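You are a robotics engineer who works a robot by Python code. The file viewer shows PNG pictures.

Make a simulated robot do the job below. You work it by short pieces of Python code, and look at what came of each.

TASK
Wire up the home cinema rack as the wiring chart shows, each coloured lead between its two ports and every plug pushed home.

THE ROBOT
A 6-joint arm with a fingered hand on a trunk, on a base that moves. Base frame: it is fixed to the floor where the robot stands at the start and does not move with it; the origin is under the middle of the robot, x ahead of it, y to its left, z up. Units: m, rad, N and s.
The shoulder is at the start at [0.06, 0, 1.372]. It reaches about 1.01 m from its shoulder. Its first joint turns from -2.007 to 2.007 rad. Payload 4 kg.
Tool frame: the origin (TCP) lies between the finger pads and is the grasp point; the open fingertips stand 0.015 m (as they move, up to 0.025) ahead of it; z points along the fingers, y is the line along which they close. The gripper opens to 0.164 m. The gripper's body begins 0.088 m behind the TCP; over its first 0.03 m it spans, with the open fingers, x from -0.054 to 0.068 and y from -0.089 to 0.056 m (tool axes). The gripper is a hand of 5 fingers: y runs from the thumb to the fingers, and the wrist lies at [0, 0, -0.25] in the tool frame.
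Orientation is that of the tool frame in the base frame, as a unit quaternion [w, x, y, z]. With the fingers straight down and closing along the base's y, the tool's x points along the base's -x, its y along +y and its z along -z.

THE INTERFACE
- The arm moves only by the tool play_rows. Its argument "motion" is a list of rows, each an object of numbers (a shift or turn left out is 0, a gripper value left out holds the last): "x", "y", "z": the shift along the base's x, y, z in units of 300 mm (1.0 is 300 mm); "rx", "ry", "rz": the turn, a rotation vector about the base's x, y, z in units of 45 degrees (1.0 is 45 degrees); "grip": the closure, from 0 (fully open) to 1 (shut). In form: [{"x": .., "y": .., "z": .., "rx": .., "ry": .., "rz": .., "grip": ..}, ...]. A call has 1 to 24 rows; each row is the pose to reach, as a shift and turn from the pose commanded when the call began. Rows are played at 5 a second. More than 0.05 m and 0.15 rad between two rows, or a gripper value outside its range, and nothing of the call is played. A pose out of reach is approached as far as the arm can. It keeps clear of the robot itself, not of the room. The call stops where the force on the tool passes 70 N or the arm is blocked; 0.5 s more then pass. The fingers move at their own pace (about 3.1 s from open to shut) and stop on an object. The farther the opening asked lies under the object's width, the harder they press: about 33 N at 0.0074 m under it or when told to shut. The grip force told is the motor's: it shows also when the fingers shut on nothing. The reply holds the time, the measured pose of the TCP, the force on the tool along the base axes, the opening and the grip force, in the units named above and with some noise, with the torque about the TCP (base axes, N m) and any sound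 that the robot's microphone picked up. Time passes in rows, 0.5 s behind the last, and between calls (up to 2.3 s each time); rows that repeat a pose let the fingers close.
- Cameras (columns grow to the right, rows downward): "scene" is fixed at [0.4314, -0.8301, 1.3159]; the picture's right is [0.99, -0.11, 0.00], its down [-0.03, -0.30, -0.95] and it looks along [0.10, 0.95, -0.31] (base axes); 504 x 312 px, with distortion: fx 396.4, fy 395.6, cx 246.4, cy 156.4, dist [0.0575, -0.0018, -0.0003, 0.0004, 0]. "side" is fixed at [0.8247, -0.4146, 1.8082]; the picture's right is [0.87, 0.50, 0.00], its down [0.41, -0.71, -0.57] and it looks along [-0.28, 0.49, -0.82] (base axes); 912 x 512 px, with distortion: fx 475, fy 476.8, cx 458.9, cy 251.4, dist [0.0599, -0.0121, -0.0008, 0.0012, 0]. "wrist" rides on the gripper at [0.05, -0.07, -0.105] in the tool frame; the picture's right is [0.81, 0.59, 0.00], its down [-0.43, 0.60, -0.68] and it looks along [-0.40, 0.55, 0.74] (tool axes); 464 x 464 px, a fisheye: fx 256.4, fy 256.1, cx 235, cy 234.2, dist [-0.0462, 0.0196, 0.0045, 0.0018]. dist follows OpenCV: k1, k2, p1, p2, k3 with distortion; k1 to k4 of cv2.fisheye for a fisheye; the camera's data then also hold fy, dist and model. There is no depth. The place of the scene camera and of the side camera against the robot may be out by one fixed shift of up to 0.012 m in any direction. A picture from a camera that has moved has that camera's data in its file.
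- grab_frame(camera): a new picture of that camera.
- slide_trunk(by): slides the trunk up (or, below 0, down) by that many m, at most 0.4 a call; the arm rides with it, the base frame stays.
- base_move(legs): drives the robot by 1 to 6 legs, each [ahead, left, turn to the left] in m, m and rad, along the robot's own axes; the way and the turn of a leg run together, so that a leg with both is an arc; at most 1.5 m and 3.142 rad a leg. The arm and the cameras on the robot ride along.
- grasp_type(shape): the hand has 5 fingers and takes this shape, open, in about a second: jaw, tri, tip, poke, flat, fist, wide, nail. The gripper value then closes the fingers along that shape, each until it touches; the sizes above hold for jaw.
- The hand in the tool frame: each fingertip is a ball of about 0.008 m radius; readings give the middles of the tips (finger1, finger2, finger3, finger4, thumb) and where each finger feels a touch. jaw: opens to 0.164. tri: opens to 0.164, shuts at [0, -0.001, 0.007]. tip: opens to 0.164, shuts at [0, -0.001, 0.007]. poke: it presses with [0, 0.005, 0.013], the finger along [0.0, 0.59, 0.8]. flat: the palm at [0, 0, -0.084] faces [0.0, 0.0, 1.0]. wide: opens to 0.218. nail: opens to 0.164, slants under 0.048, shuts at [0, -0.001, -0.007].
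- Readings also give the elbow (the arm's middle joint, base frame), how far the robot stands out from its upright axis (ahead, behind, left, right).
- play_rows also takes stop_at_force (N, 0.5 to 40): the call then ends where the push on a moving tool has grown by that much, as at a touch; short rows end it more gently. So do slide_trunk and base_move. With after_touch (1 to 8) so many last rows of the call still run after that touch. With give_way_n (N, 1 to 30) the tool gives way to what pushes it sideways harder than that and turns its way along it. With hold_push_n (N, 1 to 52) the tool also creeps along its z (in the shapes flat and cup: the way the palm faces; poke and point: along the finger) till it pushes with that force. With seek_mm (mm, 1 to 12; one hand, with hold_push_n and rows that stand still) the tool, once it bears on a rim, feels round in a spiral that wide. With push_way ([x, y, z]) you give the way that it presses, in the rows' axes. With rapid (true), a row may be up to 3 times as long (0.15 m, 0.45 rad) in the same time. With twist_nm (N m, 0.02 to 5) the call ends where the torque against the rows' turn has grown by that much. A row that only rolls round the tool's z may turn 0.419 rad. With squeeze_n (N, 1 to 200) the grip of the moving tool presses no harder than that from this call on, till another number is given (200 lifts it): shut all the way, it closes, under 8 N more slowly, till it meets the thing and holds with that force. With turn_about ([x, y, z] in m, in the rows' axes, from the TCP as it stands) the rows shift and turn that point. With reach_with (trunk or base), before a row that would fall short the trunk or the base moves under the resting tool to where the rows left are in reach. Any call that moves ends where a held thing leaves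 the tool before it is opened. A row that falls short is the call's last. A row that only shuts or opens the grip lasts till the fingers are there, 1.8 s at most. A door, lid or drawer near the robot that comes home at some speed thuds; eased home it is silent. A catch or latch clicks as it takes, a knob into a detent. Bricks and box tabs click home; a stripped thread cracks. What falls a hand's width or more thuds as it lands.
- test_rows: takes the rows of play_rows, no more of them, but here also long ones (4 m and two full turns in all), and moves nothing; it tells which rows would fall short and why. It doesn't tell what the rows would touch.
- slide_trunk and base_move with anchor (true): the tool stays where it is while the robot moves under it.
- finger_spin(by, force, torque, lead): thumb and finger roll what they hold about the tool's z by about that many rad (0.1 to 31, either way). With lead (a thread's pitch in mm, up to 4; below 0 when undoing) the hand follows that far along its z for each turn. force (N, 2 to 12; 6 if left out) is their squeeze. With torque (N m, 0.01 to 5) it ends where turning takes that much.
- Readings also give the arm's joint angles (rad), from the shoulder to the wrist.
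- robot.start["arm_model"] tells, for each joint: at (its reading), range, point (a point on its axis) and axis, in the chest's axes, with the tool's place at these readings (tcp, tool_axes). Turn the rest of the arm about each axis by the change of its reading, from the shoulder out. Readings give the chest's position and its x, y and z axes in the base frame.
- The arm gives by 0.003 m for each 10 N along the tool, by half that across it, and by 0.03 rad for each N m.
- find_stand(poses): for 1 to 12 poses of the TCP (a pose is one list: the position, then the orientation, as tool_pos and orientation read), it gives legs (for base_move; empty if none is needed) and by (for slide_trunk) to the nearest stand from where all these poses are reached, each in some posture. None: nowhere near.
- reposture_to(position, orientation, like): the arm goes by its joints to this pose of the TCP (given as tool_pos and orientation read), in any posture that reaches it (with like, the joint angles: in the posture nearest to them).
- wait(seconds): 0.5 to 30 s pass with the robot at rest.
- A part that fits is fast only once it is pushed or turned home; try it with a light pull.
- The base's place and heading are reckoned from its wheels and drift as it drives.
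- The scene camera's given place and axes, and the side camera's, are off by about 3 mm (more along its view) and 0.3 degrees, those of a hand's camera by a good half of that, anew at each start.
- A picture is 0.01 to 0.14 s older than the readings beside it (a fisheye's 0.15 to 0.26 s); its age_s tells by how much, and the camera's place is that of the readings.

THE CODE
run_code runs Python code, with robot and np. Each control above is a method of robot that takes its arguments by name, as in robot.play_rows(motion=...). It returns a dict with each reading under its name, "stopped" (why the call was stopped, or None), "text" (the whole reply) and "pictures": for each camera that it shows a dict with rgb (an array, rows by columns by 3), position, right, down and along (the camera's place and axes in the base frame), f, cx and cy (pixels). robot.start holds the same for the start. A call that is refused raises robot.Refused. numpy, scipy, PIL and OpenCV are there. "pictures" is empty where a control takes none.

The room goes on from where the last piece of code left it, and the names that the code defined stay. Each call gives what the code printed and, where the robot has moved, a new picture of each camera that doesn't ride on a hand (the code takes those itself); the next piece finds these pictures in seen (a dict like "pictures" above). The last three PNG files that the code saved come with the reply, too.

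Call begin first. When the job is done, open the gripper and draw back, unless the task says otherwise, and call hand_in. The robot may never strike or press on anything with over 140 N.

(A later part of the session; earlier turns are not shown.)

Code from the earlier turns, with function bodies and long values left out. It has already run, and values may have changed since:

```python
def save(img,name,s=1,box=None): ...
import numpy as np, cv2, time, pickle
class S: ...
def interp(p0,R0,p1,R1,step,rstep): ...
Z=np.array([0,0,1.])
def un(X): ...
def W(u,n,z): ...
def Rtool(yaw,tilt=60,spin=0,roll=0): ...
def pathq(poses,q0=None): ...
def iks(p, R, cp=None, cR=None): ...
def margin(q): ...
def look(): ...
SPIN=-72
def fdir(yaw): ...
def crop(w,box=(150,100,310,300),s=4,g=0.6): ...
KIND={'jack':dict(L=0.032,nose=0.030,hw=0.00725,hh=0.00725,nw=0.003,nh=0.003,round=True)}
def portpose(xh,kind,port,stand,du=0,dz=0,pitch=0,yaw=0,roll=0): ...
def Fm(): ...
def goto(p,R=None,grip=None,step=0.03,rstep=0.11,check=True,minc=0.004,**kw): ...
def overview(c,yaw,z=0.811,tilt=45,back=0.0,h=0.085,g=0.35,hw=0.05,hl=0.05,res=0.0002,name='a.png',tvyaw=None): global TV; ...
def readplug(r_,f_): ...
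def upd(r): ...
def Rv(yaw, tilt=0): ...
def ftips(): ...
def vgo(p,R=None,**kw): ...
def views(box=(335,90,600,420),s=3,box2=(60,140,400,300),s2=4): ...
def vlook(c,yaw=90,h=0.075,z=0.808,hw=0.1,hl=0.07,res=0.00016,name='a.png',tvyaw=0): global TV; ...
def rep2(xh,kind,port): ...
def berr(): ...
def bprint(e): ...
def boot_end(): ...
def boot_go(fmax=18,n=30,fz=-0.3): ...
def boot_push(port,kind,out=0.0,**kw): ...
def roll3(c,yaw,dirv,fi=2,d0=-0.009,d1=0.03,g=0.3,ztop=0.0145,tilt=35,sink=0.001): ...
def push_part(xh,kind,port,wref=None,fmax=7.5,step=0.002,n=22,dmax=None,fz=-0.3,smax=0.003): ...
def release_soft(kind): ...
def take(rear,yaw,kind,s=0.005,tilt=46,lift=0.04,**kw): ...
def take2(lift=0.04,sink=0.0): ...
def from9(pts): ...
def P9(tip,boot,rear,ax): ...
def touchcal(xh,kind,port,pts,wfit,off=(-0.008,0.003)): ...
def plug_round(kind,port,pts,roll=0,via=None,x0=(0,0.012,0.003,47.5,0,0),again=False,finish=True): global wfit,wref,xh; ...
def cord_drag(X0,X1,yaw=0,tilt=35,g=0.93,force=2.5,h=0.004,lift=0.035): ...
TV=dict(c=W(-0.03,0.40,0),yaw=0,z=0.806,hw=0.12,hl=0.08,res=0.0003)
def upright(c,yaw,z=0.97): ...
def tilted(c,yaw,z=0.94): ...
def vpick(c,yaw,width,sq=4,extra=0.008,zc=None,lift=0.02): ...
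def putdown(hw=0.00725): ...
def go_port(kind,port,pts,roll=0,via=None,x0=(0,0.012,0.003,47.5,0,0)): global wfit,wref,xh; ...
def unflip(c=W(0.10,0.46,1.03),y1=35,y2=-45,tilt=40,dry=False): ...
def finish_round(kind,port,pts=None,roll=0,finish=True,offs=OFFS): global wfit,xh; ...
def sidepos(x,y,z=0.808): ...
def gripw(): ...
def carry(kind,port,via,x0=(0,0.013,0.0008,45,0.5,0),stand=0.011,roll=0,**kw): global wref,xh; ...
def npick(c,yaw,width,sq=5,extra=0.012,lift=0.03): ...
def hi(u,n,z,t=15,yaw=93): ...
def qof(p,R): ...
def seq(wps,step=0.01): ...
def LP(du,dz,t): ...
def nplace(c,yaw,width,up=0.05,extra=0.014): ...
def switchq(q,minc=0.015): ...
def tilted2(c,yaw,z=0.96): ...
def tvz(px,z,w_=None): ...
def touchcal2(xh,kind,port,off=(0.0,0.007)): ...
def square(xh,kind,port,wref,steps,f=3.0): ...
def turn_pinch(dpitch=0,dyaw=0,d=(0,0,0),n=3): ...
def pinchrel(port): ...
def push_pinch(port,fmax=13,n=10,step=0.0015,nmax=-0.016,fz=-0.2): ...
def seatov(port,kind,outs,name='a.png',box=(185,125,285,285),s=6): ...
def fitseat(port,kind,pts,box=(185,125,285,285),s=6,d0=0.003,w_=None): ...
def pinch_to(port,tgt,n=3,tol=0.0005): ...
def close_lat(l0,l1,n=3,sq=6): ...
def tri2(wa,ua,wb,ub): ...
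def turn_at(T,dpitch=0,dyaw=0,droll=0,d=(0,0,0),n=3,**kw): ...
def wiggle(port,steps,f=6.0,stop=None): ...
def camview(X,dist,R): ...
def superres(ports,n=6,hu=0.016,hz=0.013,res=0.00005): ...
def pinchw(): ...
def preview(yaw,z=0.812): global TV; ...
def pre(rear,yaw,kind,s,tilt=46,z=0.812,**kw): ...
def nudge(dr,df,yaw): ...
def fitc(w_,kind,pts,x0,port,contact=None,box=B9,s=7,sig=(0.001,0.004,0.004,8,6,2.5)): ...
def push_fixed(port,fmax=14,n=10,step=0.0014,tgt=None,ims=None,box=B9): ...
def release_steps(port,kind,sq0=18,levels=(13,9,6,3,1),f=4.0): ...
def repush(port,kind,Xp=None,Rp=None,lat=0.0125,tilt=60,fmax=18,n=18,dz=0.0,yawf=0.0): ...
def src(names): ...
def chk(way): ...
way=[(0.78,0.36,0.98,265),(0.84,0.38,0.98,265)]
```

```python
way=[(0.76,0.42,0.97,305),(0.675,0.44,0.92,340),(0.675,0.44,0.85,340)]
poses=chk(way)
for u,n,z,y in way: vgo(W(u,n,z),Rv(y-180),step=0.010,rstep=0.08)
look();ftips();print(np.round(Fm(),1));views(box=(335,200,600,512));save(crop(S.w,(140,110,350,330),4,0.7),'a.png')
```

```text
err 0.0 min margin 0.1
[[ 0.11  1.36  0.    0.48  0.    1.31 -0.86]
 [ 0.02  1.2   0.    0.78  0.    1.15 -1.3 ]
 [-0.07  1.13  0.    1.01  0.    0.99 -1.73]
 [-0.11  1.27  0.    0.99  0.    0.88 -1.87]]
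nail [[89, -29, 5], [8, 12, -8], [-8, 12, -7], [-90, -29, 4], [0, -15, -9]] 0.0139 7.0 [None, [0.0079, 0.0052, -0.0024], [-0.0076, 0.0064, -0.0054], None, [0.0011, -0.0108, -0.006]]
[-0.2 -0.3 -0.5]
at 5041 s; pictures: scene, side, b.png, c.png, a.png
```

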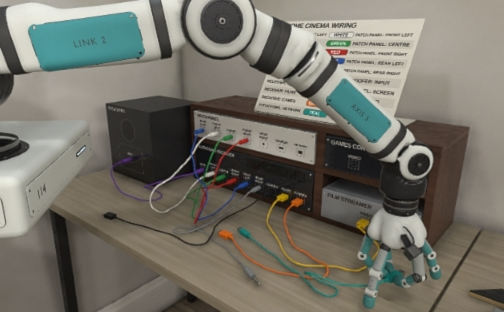

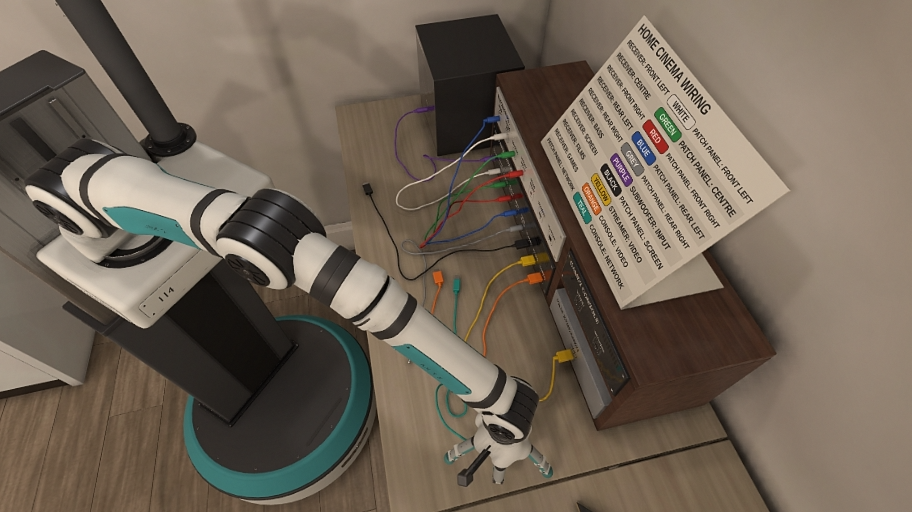

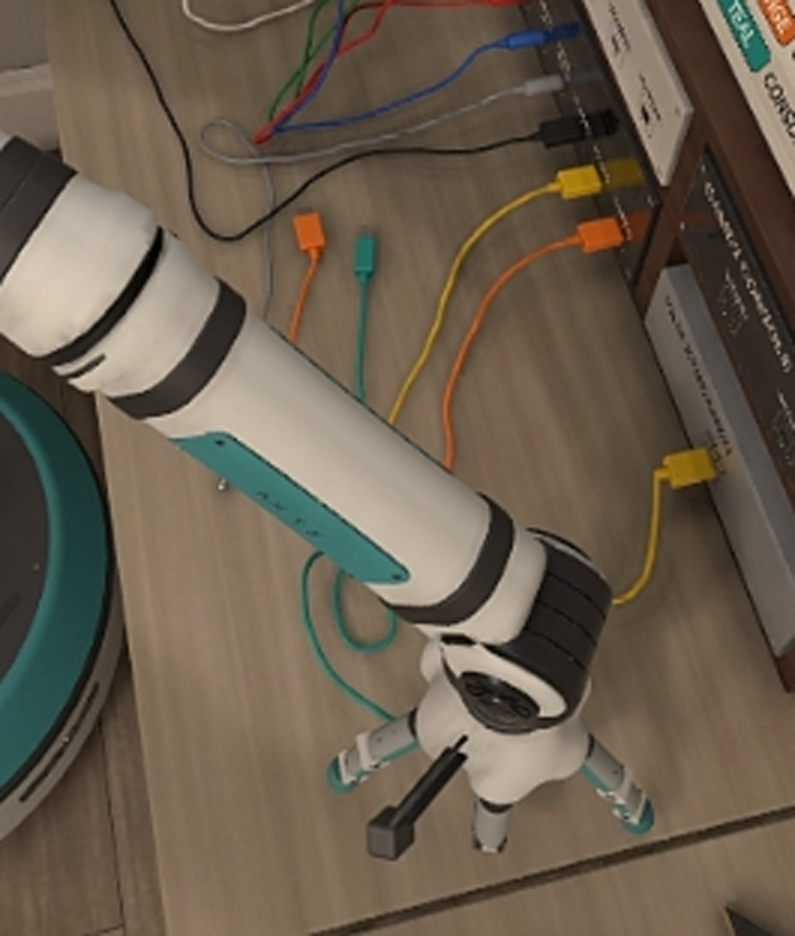

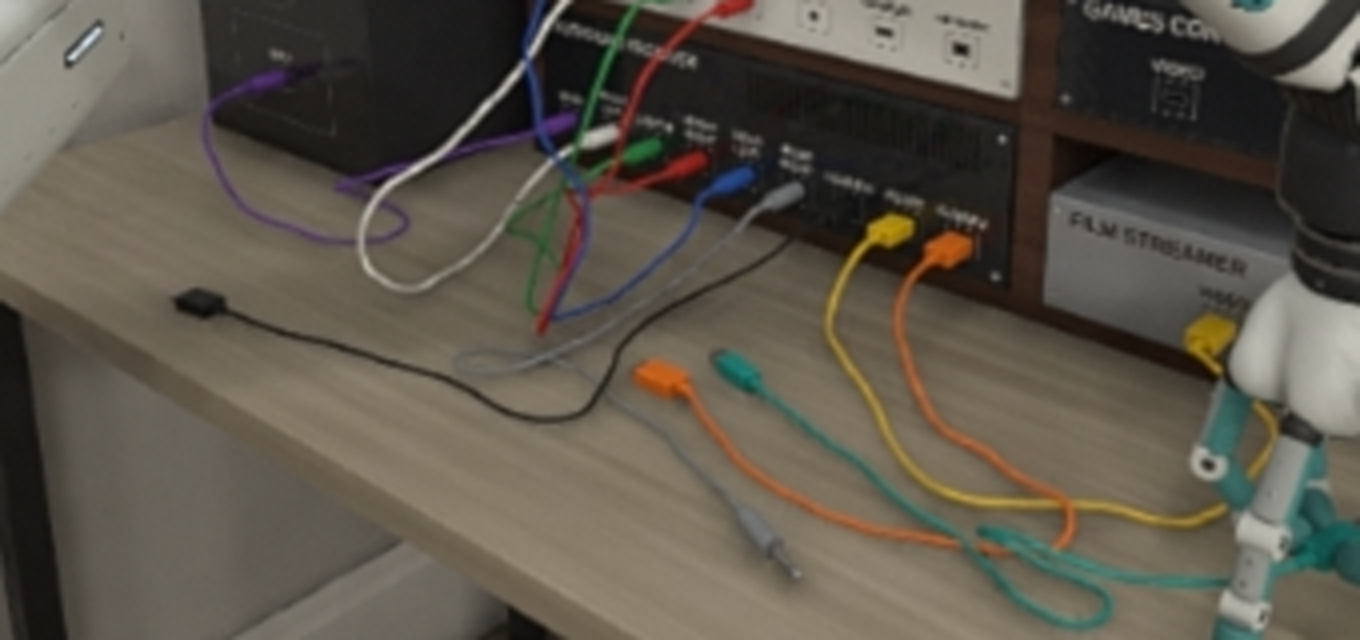

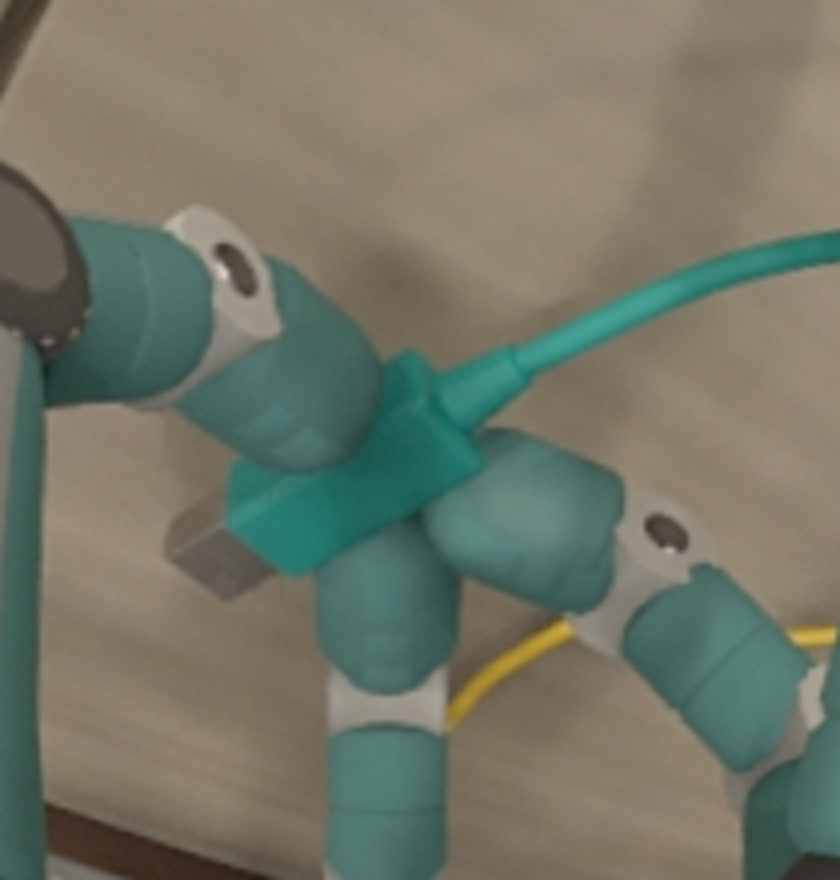

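```python
wrj0=S.w
nplace(W(0.675,0.44,0),160,0.014)
w1=vlook(W(0.675,0.44,0),yaw=160,h=0.075,z=0.812,hw=0.06,hl=0.06,res=0.00015);wrj1=w1
save(crop(S.w,(140,110,350,330),4,0.7),'b.png')
```

```text
placed [ 0.7  0.4 10.7] [-0.2  0.3  0.4]
at 5050 s; pictures: scene, side, a.png, b.png
```

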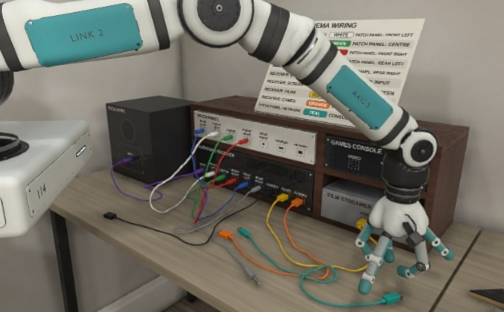

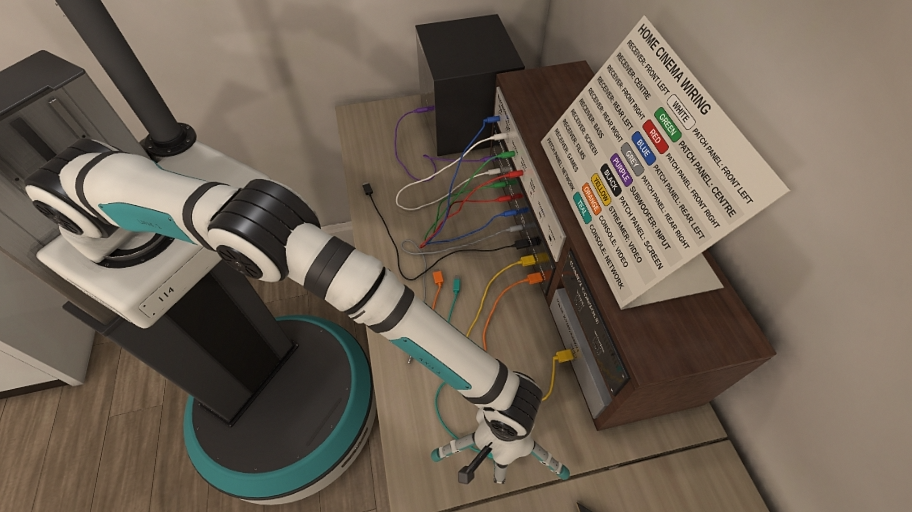

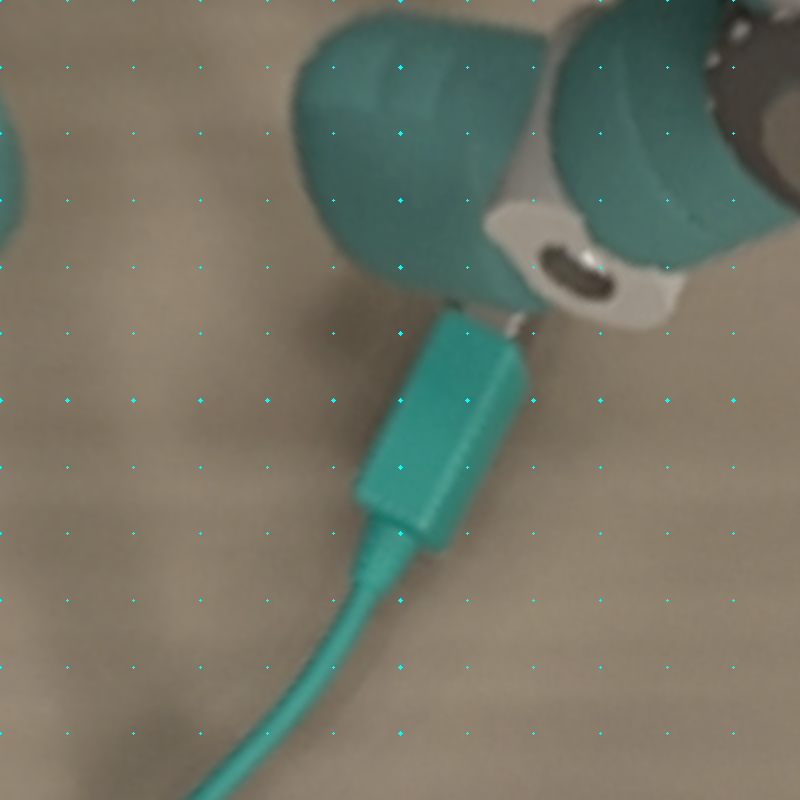

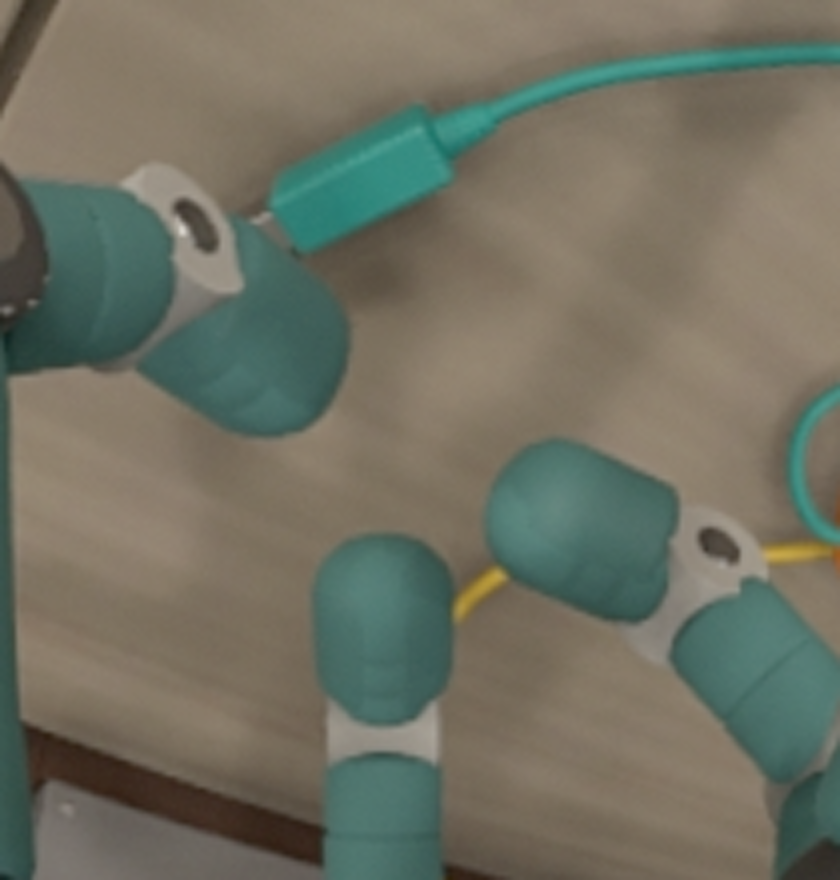

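```python
vgo(W(0.62,0.38,0.97),Rv(160),step=0.02)
print(S.cp,un(S.cp))
cp0=S.cp.copy()
xh0=np.array((0,0.015,0,46.5,0,0),float)
KIND['rj']=dict(L=0.030,nose=0.012,hw=0.0068,hh=0.0065,nw=0.00585,nh=0.004,round=False)
for dz in (0,0.1,0.19):
    S.cp=cp0+Z*dz;print('dz',dz)
    for nm,(p,R) in dict(Tb=(W(0.675,0.42,0.815),Rtool(-27,46,SPIN)),CNET=portpose(xh0,'rj','C_NET',0.0),CVID=portpose(xh0,'rj','C_VID',0.0),PNET=portpose(xh0,'rj','P_NET',0.0),Ta=(W(0.29,0.44,0.815),Rtool(72,46,SPIN)),O2=(W(0.27,0.405,0.815),Rtool(88,46,SPIN))).items():
        print(nm,[ (np.round(q,2).tolist(),round(margin(q),2)) for q in iks(p,R)[:3]])
S.cp=cp0
```

```text
[ 0.0407 -0.2608  1.2575] [ 0.218  -0.1488  1.2575]
dz 0
Tb [([-0.01, 1.16, 0.0, 1.68, 2.74, 0.52, -1.09], 0.12), ([-0.01, 1.16, 0.0, 1.68, -0.4, -0.52, 2.05], 0.88)]
CNET [([-0.22, 0.94, 0.0, 1.41, 1.44, 0.39, 0.06], 1.03), ([-0.22, 0.94, 0.0, 1.41, -1.7, -0.39, -3.08], -0.08)]
CVID [([-0.35, 0.85, 0.0, 1.59, 1.81, 0.3, -0.22], 0.98), ([-0.35, 0.85, 0.0, 1.59, -1.34, -0.3, 2.92], 0.08)]
PNET [([-0.63, 0.77, 0.0, 1.76, 2.69, 0.22, -0.9], 0.17), ([-0.63, 0.77, 0.0, 1.76, -0.45, -0.22, 2.24], 0.76)]
Ta [([-0.36, 1.2, 0.0, 1.56, 1.16, 0.9, -0.76], 0.52), ([-0.36, 1.2, 0.0, 1.56, -1.98, -0.9, 2.38], 0.52)]
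O2 [([-0.39, 1.21, 0.0, 1.52, 0.95, 0.99, -0.79], 0.42), ([-0.39, 1.21, 0.0, 1.52, -2.19, -0.99, 2.35], 0.42)]
dz 0.1
Tb [([-0.01, 1.43, 0.0, 1.45, 2.77, 0.56, -1.13], 0.09), ([-0.01, 1.43, 0.0, 1.45, -0.37, -0.56, 2.02], 0.86)]
CNET [([-0.22, 1.15, 0.0, 1.31, 1.71, 0.39, -0.23], 1.03), ([-0.22, 1.15, 0.0, 1.31, -1.43, -0.39, 2.91], 0.09)]
CVID [([-0.35, 1.07, 0.0, 1.5, 2.14, 0.35, -0.57], 0.72), ([-0.35, 1.07, 0.0, 1.5, -1.0, -0.35, 2.57], 0.43)]
PNET [([-0.63, 1.0, 0.0, 1.67, 2.86, 0.34, -1.08], 0.0), ([-0.63, 1.0, 0.0, 1.67, -0.28, -0.34, 2.06], 0.9)]
Ta [([-0.36, 1.47, 0.0, 1.32, 1.18, 0.89, -0.8], 0.53), ([-0.36, 1.47, 0.0, 1.32, -1.96, -0.89, 2.34], 0.53)]
O2 [([-0.39, 1.48, 0.0, 1.28, 0.97, 0.98, -0.82], 0.44), ([-0.39, 1.48, 0.0, 1.28, -2.18, -0.98, 2.32], 0.44)]
dz 0.19
Tb [([-0.01, 1.69, 0.0, 1.16, 2.75, 0.53, -1.11], 0.11), ([-0.01, 1.69, 0.0, 1.16, -0.39, -0.53, 2.03], 0.88)]
CNET [([-0.22, 1.37, 0.0, 1.14, 1.83, 0.4, -0.36], 1.02), ([-0.22, 1.37, 0.0, 1.14, -1.31, -0.4, 2.78], 0.22)]
CVID [([-0.35, 1.29, 0.0, 1.34, 2.28, 0.39, -0.72], 0.58), ([-0.35, 1.29, 0.0, 1.34, -0.86, -0.39, 2.42], 0.58)]
PNET [([-0.63, 1.22, 0.0, 1.52, 2.91, 0.42, -1.13], -0.05), ([-0.63, 1.22, 0.0, 1.52, -0.23, -0.42, 2.01], 0.99)]
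Ta [([-0.36, 1.75, 0.0, 1.0, 1.16, 0.9, -0.75], 0.51), ([-0.36, 1.75, 0.0, 1.0, -1.99, -0.9, 2.39], 0.51)]
O2 [([-0.39, 1.76, 0.0, 0.95, 0.94, 1.0, -0.78], 0.41), ([-0.39, 1.76, 0.0, 0.95, -2.2, -1.0, 2.36], 0.41)]
at 5052 s; pictures: scene, side
```

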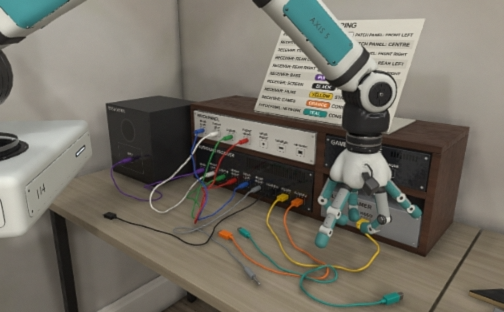

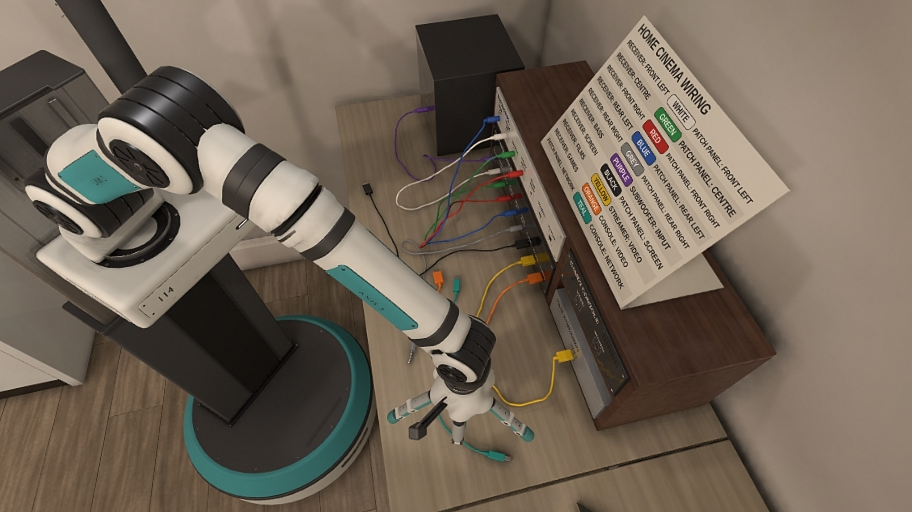

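```python
r=upd(robot.slide_trunk(by=0.19));print(r['stopped'],un(S.p),S.cp)
tilted2(W(0.64,0.40,0),-27,z=1.0)
w2=overview(W(0.68,0.435,0),-27,z=0.813,hw=0.04,hl=0.05,res=0.00012);print(S.q)
save(crop(S.w,(150,90,330,270),5,0.7),'b.png')
```

```text
None [0.6193 0.3811 1.1612] [ 0.0414 -0.2616  1.4474]
[-0.0412  1.1331  0.      1.8007 -0.3078 -0.604   1.9725]
[-0.005  1.471  0.     1.395 -0.391 -0.531  2.03 ]
at 5069 s; pictures: scene, side, a.png, b.png
```

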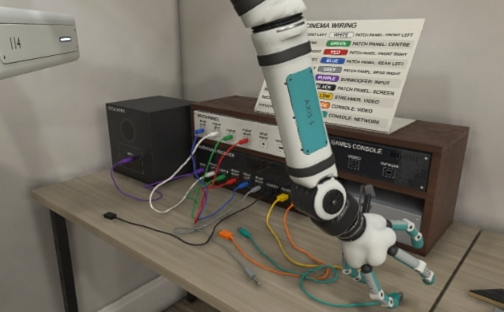

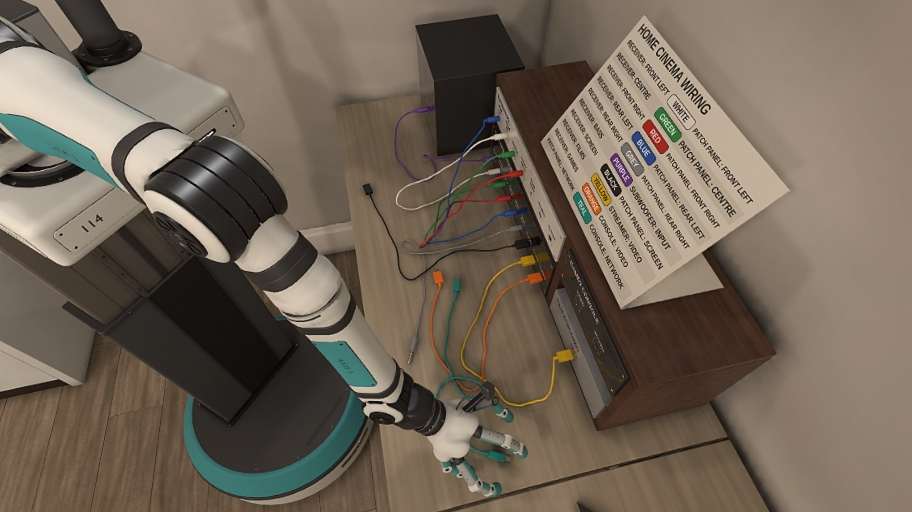

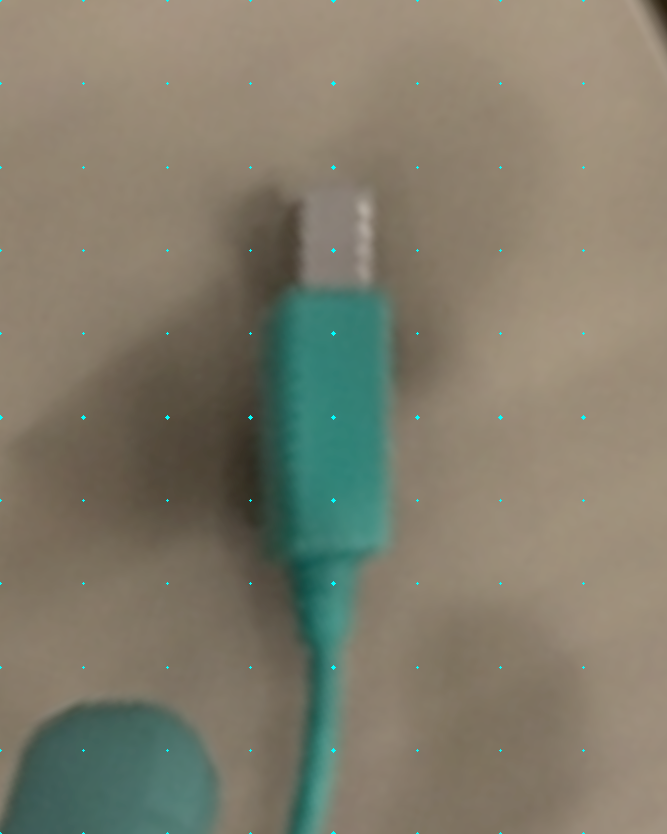

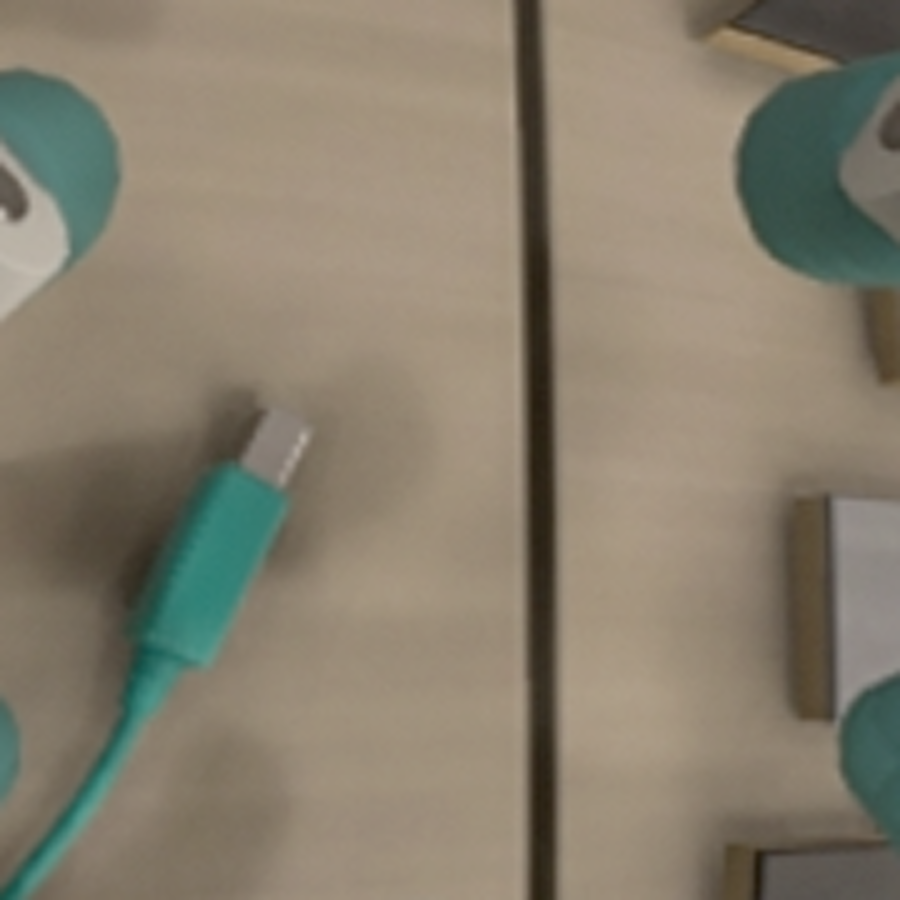

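```python
TVb=dict(TV);rb,yb=readplug((332,553),(337,288))
goto(S.p+Z*0.04)
w3=overview(W(0.275,0.44,0),-10,z=0.813,hw=0.04,hl=0.05,res=0.00012,tvyaw=72,h=0.10);print(S.q)
save(crop(S.w,(150,90,330,270),5,0.7),'b.png')
```

```text
rear [0.6724 0.4205 0.813 ] yaw -28.1 len 31.8
[-0.77   1.354  0.     1.861  0.173 -0.862  1.913]
at 5074 s; pictures: scene, side, a.png, b.png
```

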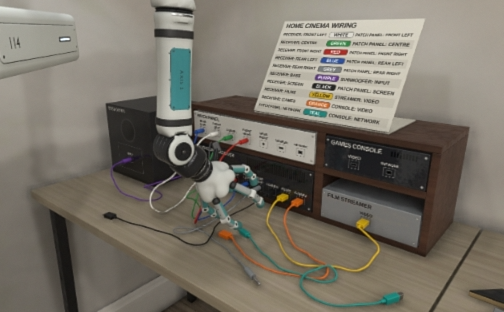

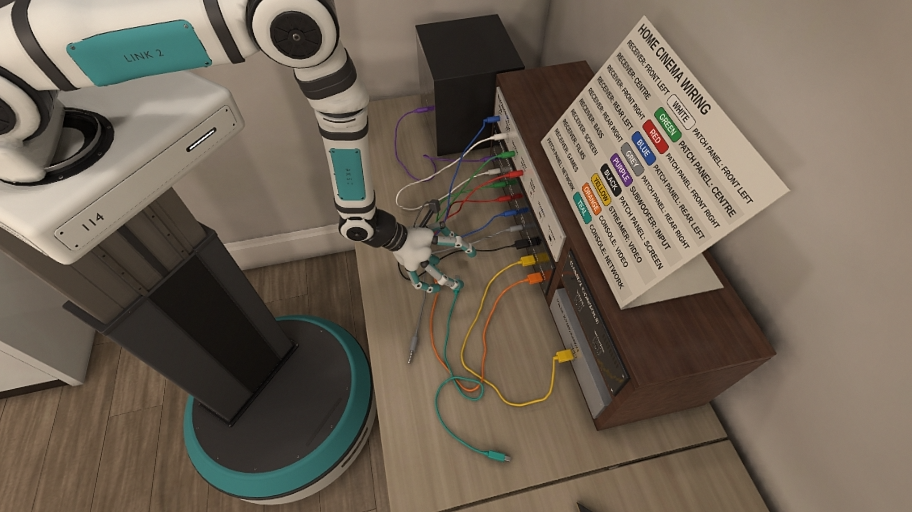

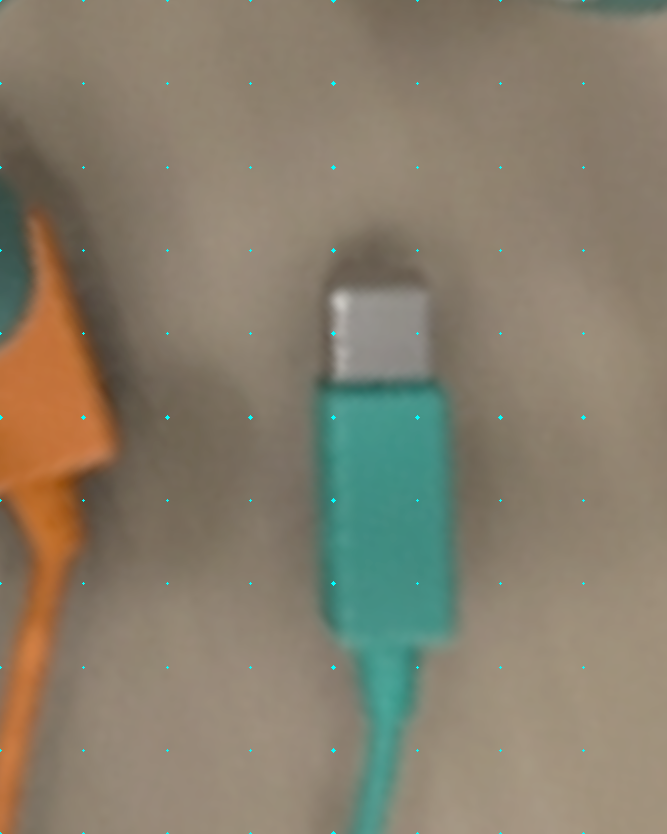

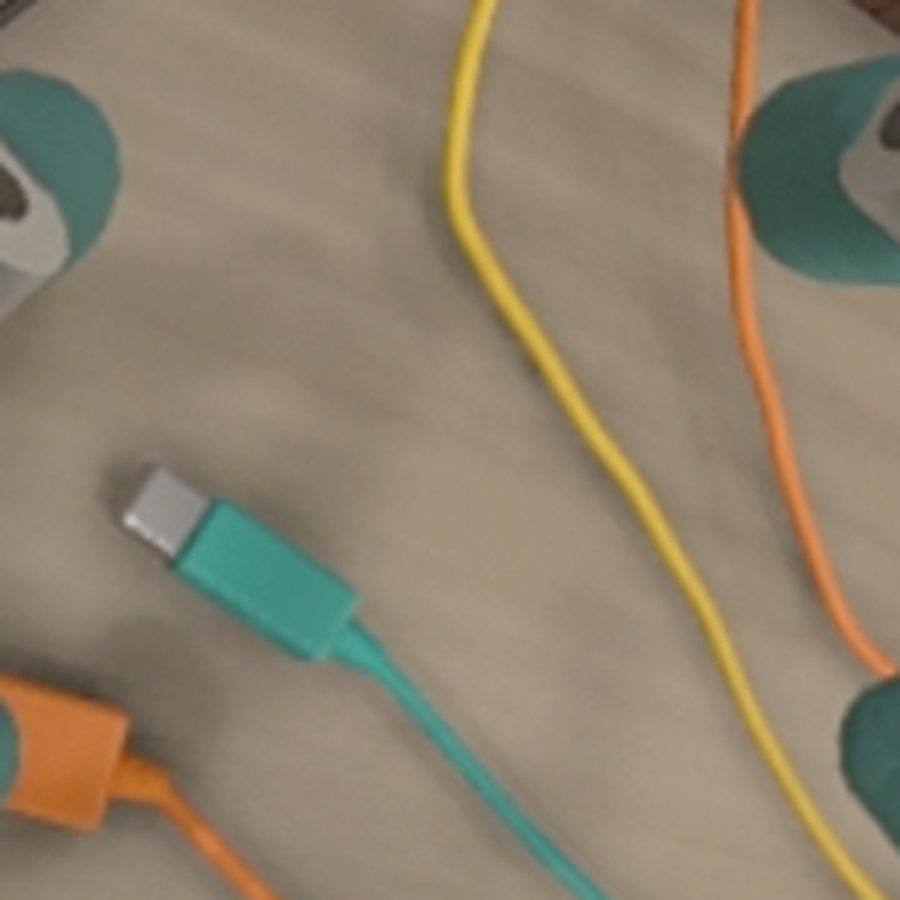

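```python
KIND['rj']=dict(L=0.030,nose=0.012,hw=0.0075,hh=0.006,nw=0.00585,nh=0.004,round=False)
ra,ya=readplug((391,640),(383,385))
poses=interp(S.p,S.R,W(0.30,0.43,0.89),Rtool(74,45,SPIN),0.02,0.1);qs,e=pathq(poses);print(e,np.round(np.array(qs)[::2],2))
p,R=portpose(xh0,'rj','P_NET',0.03);poses=interp(W(0.30,0.43,0.89),Rtool(74,45,SPIN),p,R,0.02,0.1)
print([np.round([q for q in iks(a,b) if q[5]<0 and q[3]>0][0],2).tolist() for a,b in poses[::2]])
```

```text
rear [0.3026 0.4383 0.813 ] yaw 73.8 len 30.6
1.9306013951410496e-08 [[-0.71  1.36  0.    1.86  0.03 -0.87  1.9 ]
 [-0.61  1.37  0.    1.85 -0.25 -0.86  1.87]
 [-0.52  1.37  0.    1.81 -0.53 -0.82  1.86]
 [-0.44  1.38  0.    1.74 -0.83 -0.78  1.91]
 [-0.39  1.4   0.    1.66 -1.15 -0.75  2.  ]
 [-0.36  1.42  0.    1.55 -1.47 -0.76  2.13]
 [-0.34  1.46  0.    1.42 -1.76 -0.81  2.25]
 [-0.34  1.5   0.    1.28 -2.02 -0.89  2.34]]
[[-0.34, 1.47, 0.0, 1.33, -1.92, -0.85, 2.34], [-0.36, 1.41, 0.0, 1.43, -1.7, -0.78, 2.31], [-0.38, 1.35, 0.0, 1.51, -1.45, -0.72, 2.27], [-0.43, 1.3, 0.0, 1.58, -1.18, -0.67, 2.22], [-0.48, 1.25, 0.0, 1.63, -0.89, -0.61, 2.17], [-0.55, 1.21, 0.0, 1.64, -0.58, -0.56, 2.1], [-0.61, 1.18, 0.0, 1.63, -0.22, -0.49, 1.99]]
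at 5074 s; pictures: none, as the robot has not moved
```

```python
w4=overview((ra+fdir(ya)*0.015),ya,z=0.813,hw=0.04,hl=0.05,res=0.00012,name='b.png')
pre(ra,ya,'rj',0.005,z=0.813)
```

```text
clr 0.1333 margin 0.5
touch err [ 3.3 -0.9 -1.1] True
pinch z 0.8083441473632186
at 5088 s; pictures: scene, side, b.png, a.png
```

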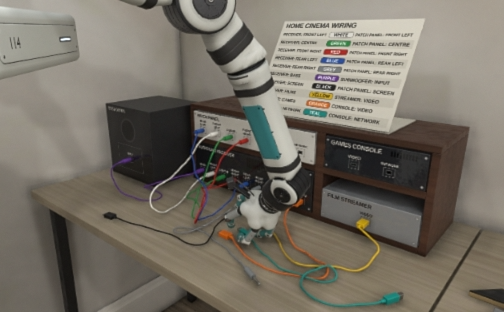

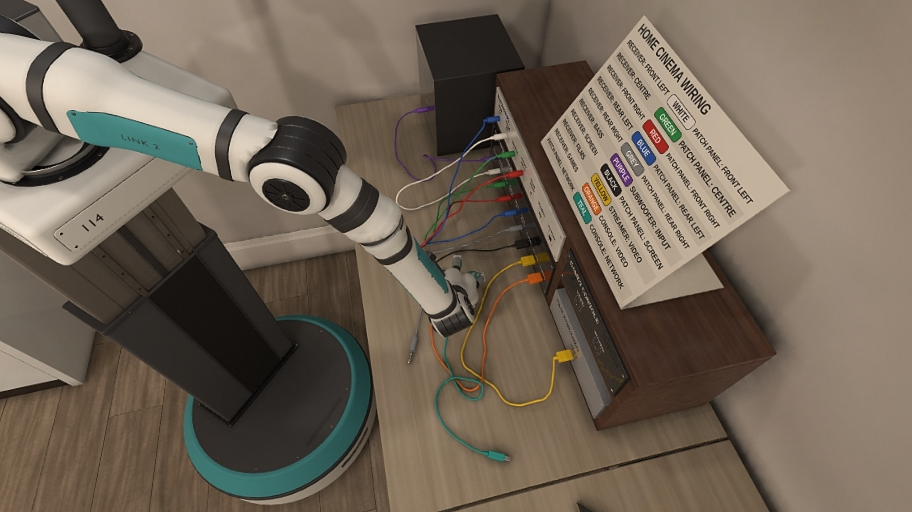

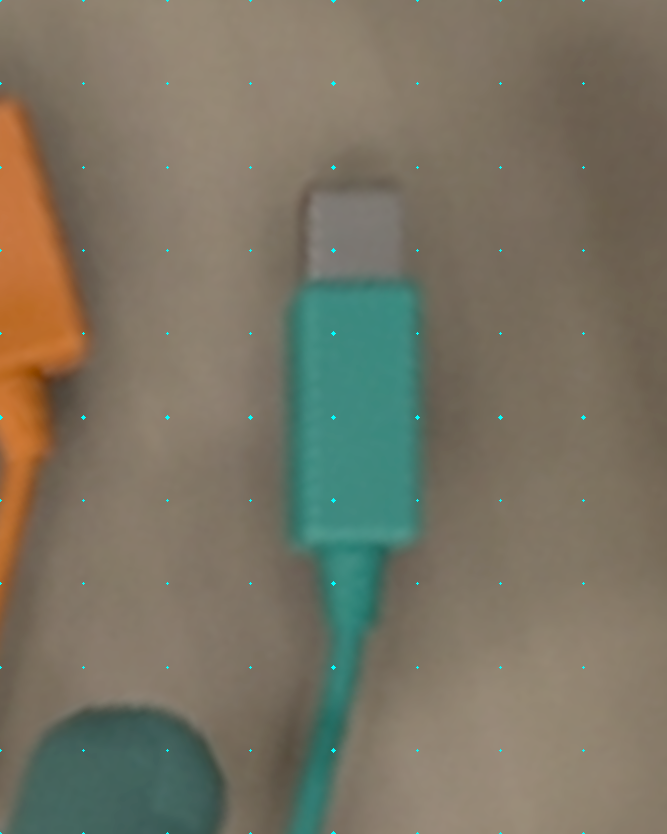

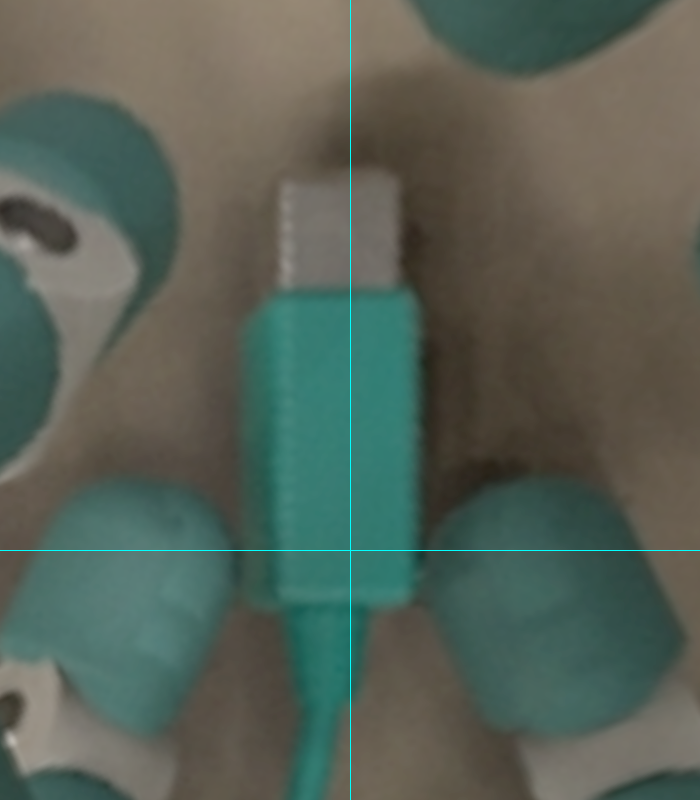

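```python
nudge(0.0,-0.002,ya);preview(ya,0.813);import shutil;shutil.copy('a.png','b.png')
take2();print(gripw())
```

```text
pinch z 0.8086901652225065
 t 5094.6 tips [[0, -23, 6], [22, -7, 6], [15, 19, 7], [-16, 20, 7], [-22, -7, 6]] op 0.0315 gf 0.1 touch [None, None, [12, 24, 10], [-13, 25, 10], None]
[-0.4 -0.2  3. ]
 t 5101.3 tips [[1, -15, 3], [13, -4, 3], [13, 13, 3], [-13, 12, 4], [-16, -6, 4]] op 0.0275 gf 6.2 touch [None, None, [7, 12, 5], [-7, 12, 3], None]
[0.3 0.2 0.1]
 t 5110.6 tips [[-1, -10, 1], [10, -4, 2], [13, 11, 3], [-12, 10, 3], [-13, -5, 3]] op 0.0276 gf 9.3 touch [None, None, [8, 9, 3], [-7, 9, 3], None]
0.025686377712709905
at 5111 s; pictures: scene, side, b.png, a.png
```

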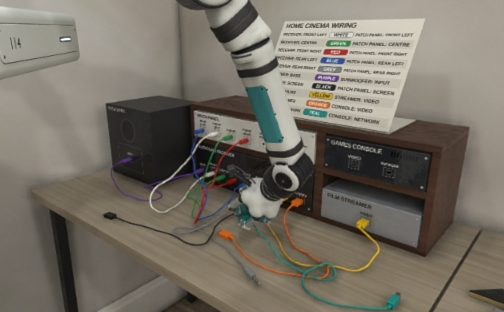

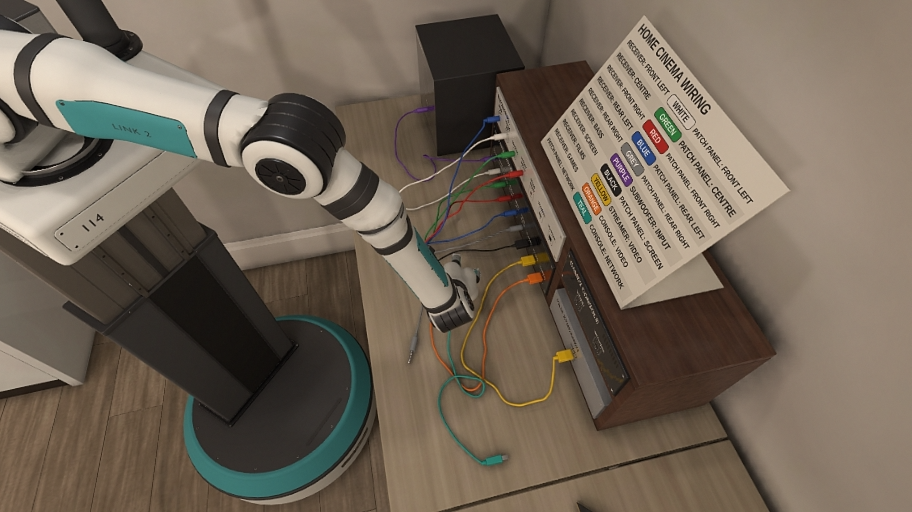

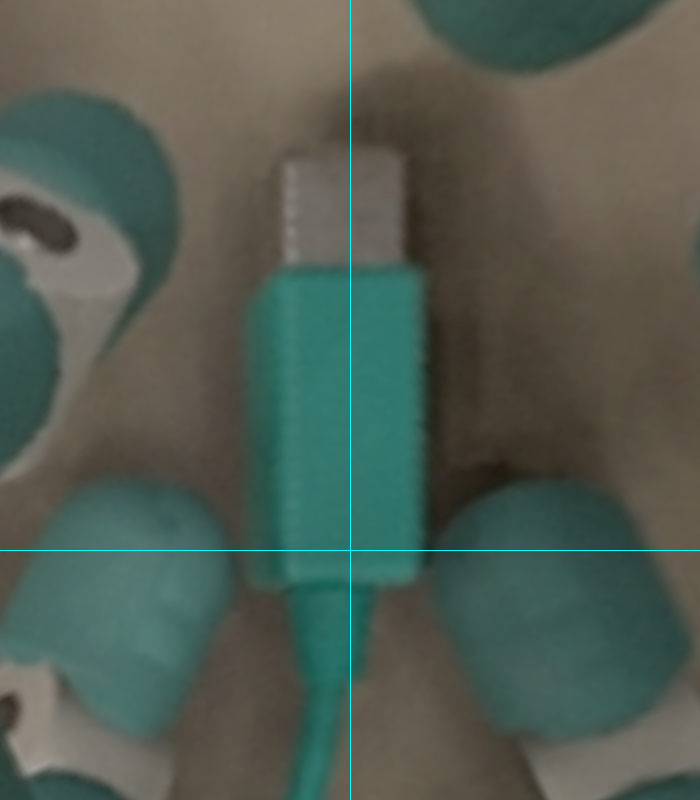

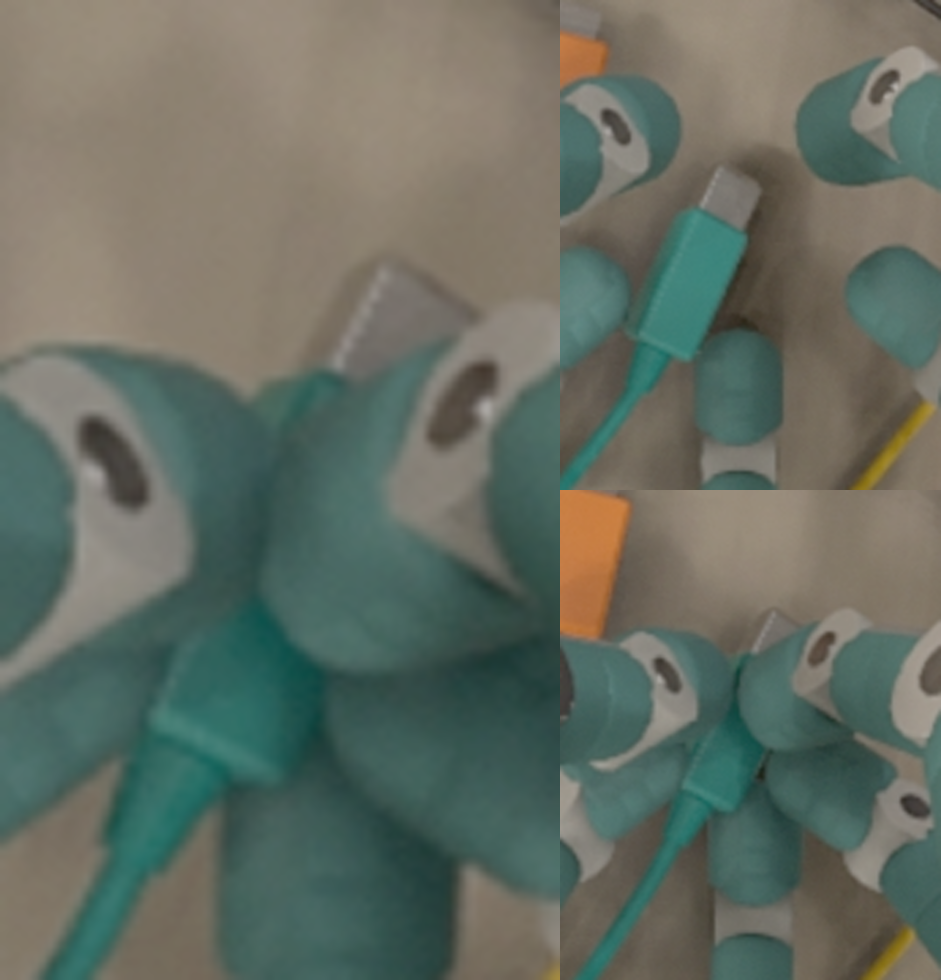

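```python
carry('rj','P_NET',[(0.32,0.44,0.92,60),(0.32,0.47,0.99,25)],x0=(0,0.013,0.0005,46,0,0),stand=0.03);print(S.q)
```

```text
loc n=18 d(unz)mm [ 1.  0. -1.] sd [0.2 0.2 0.2] rot [ 0.07 -0.05  0.02] med px 0.21
[  1.1 -29.9  -0.4]
 t 5120.5 tips [[-1, -10, 1], [10, -4, 2], [13, 11, 3], [-12, 10, 3], [-13, -5, 3]] op 0.0276 gf 8.5 touch [None, None, [9, 10, 3], [-8, 9, 3], None]
[-0.621  1.173  0.     1.642 -0.201 -0.483  1.977]
at 5121 s; pictures: scene, side, b.png
```

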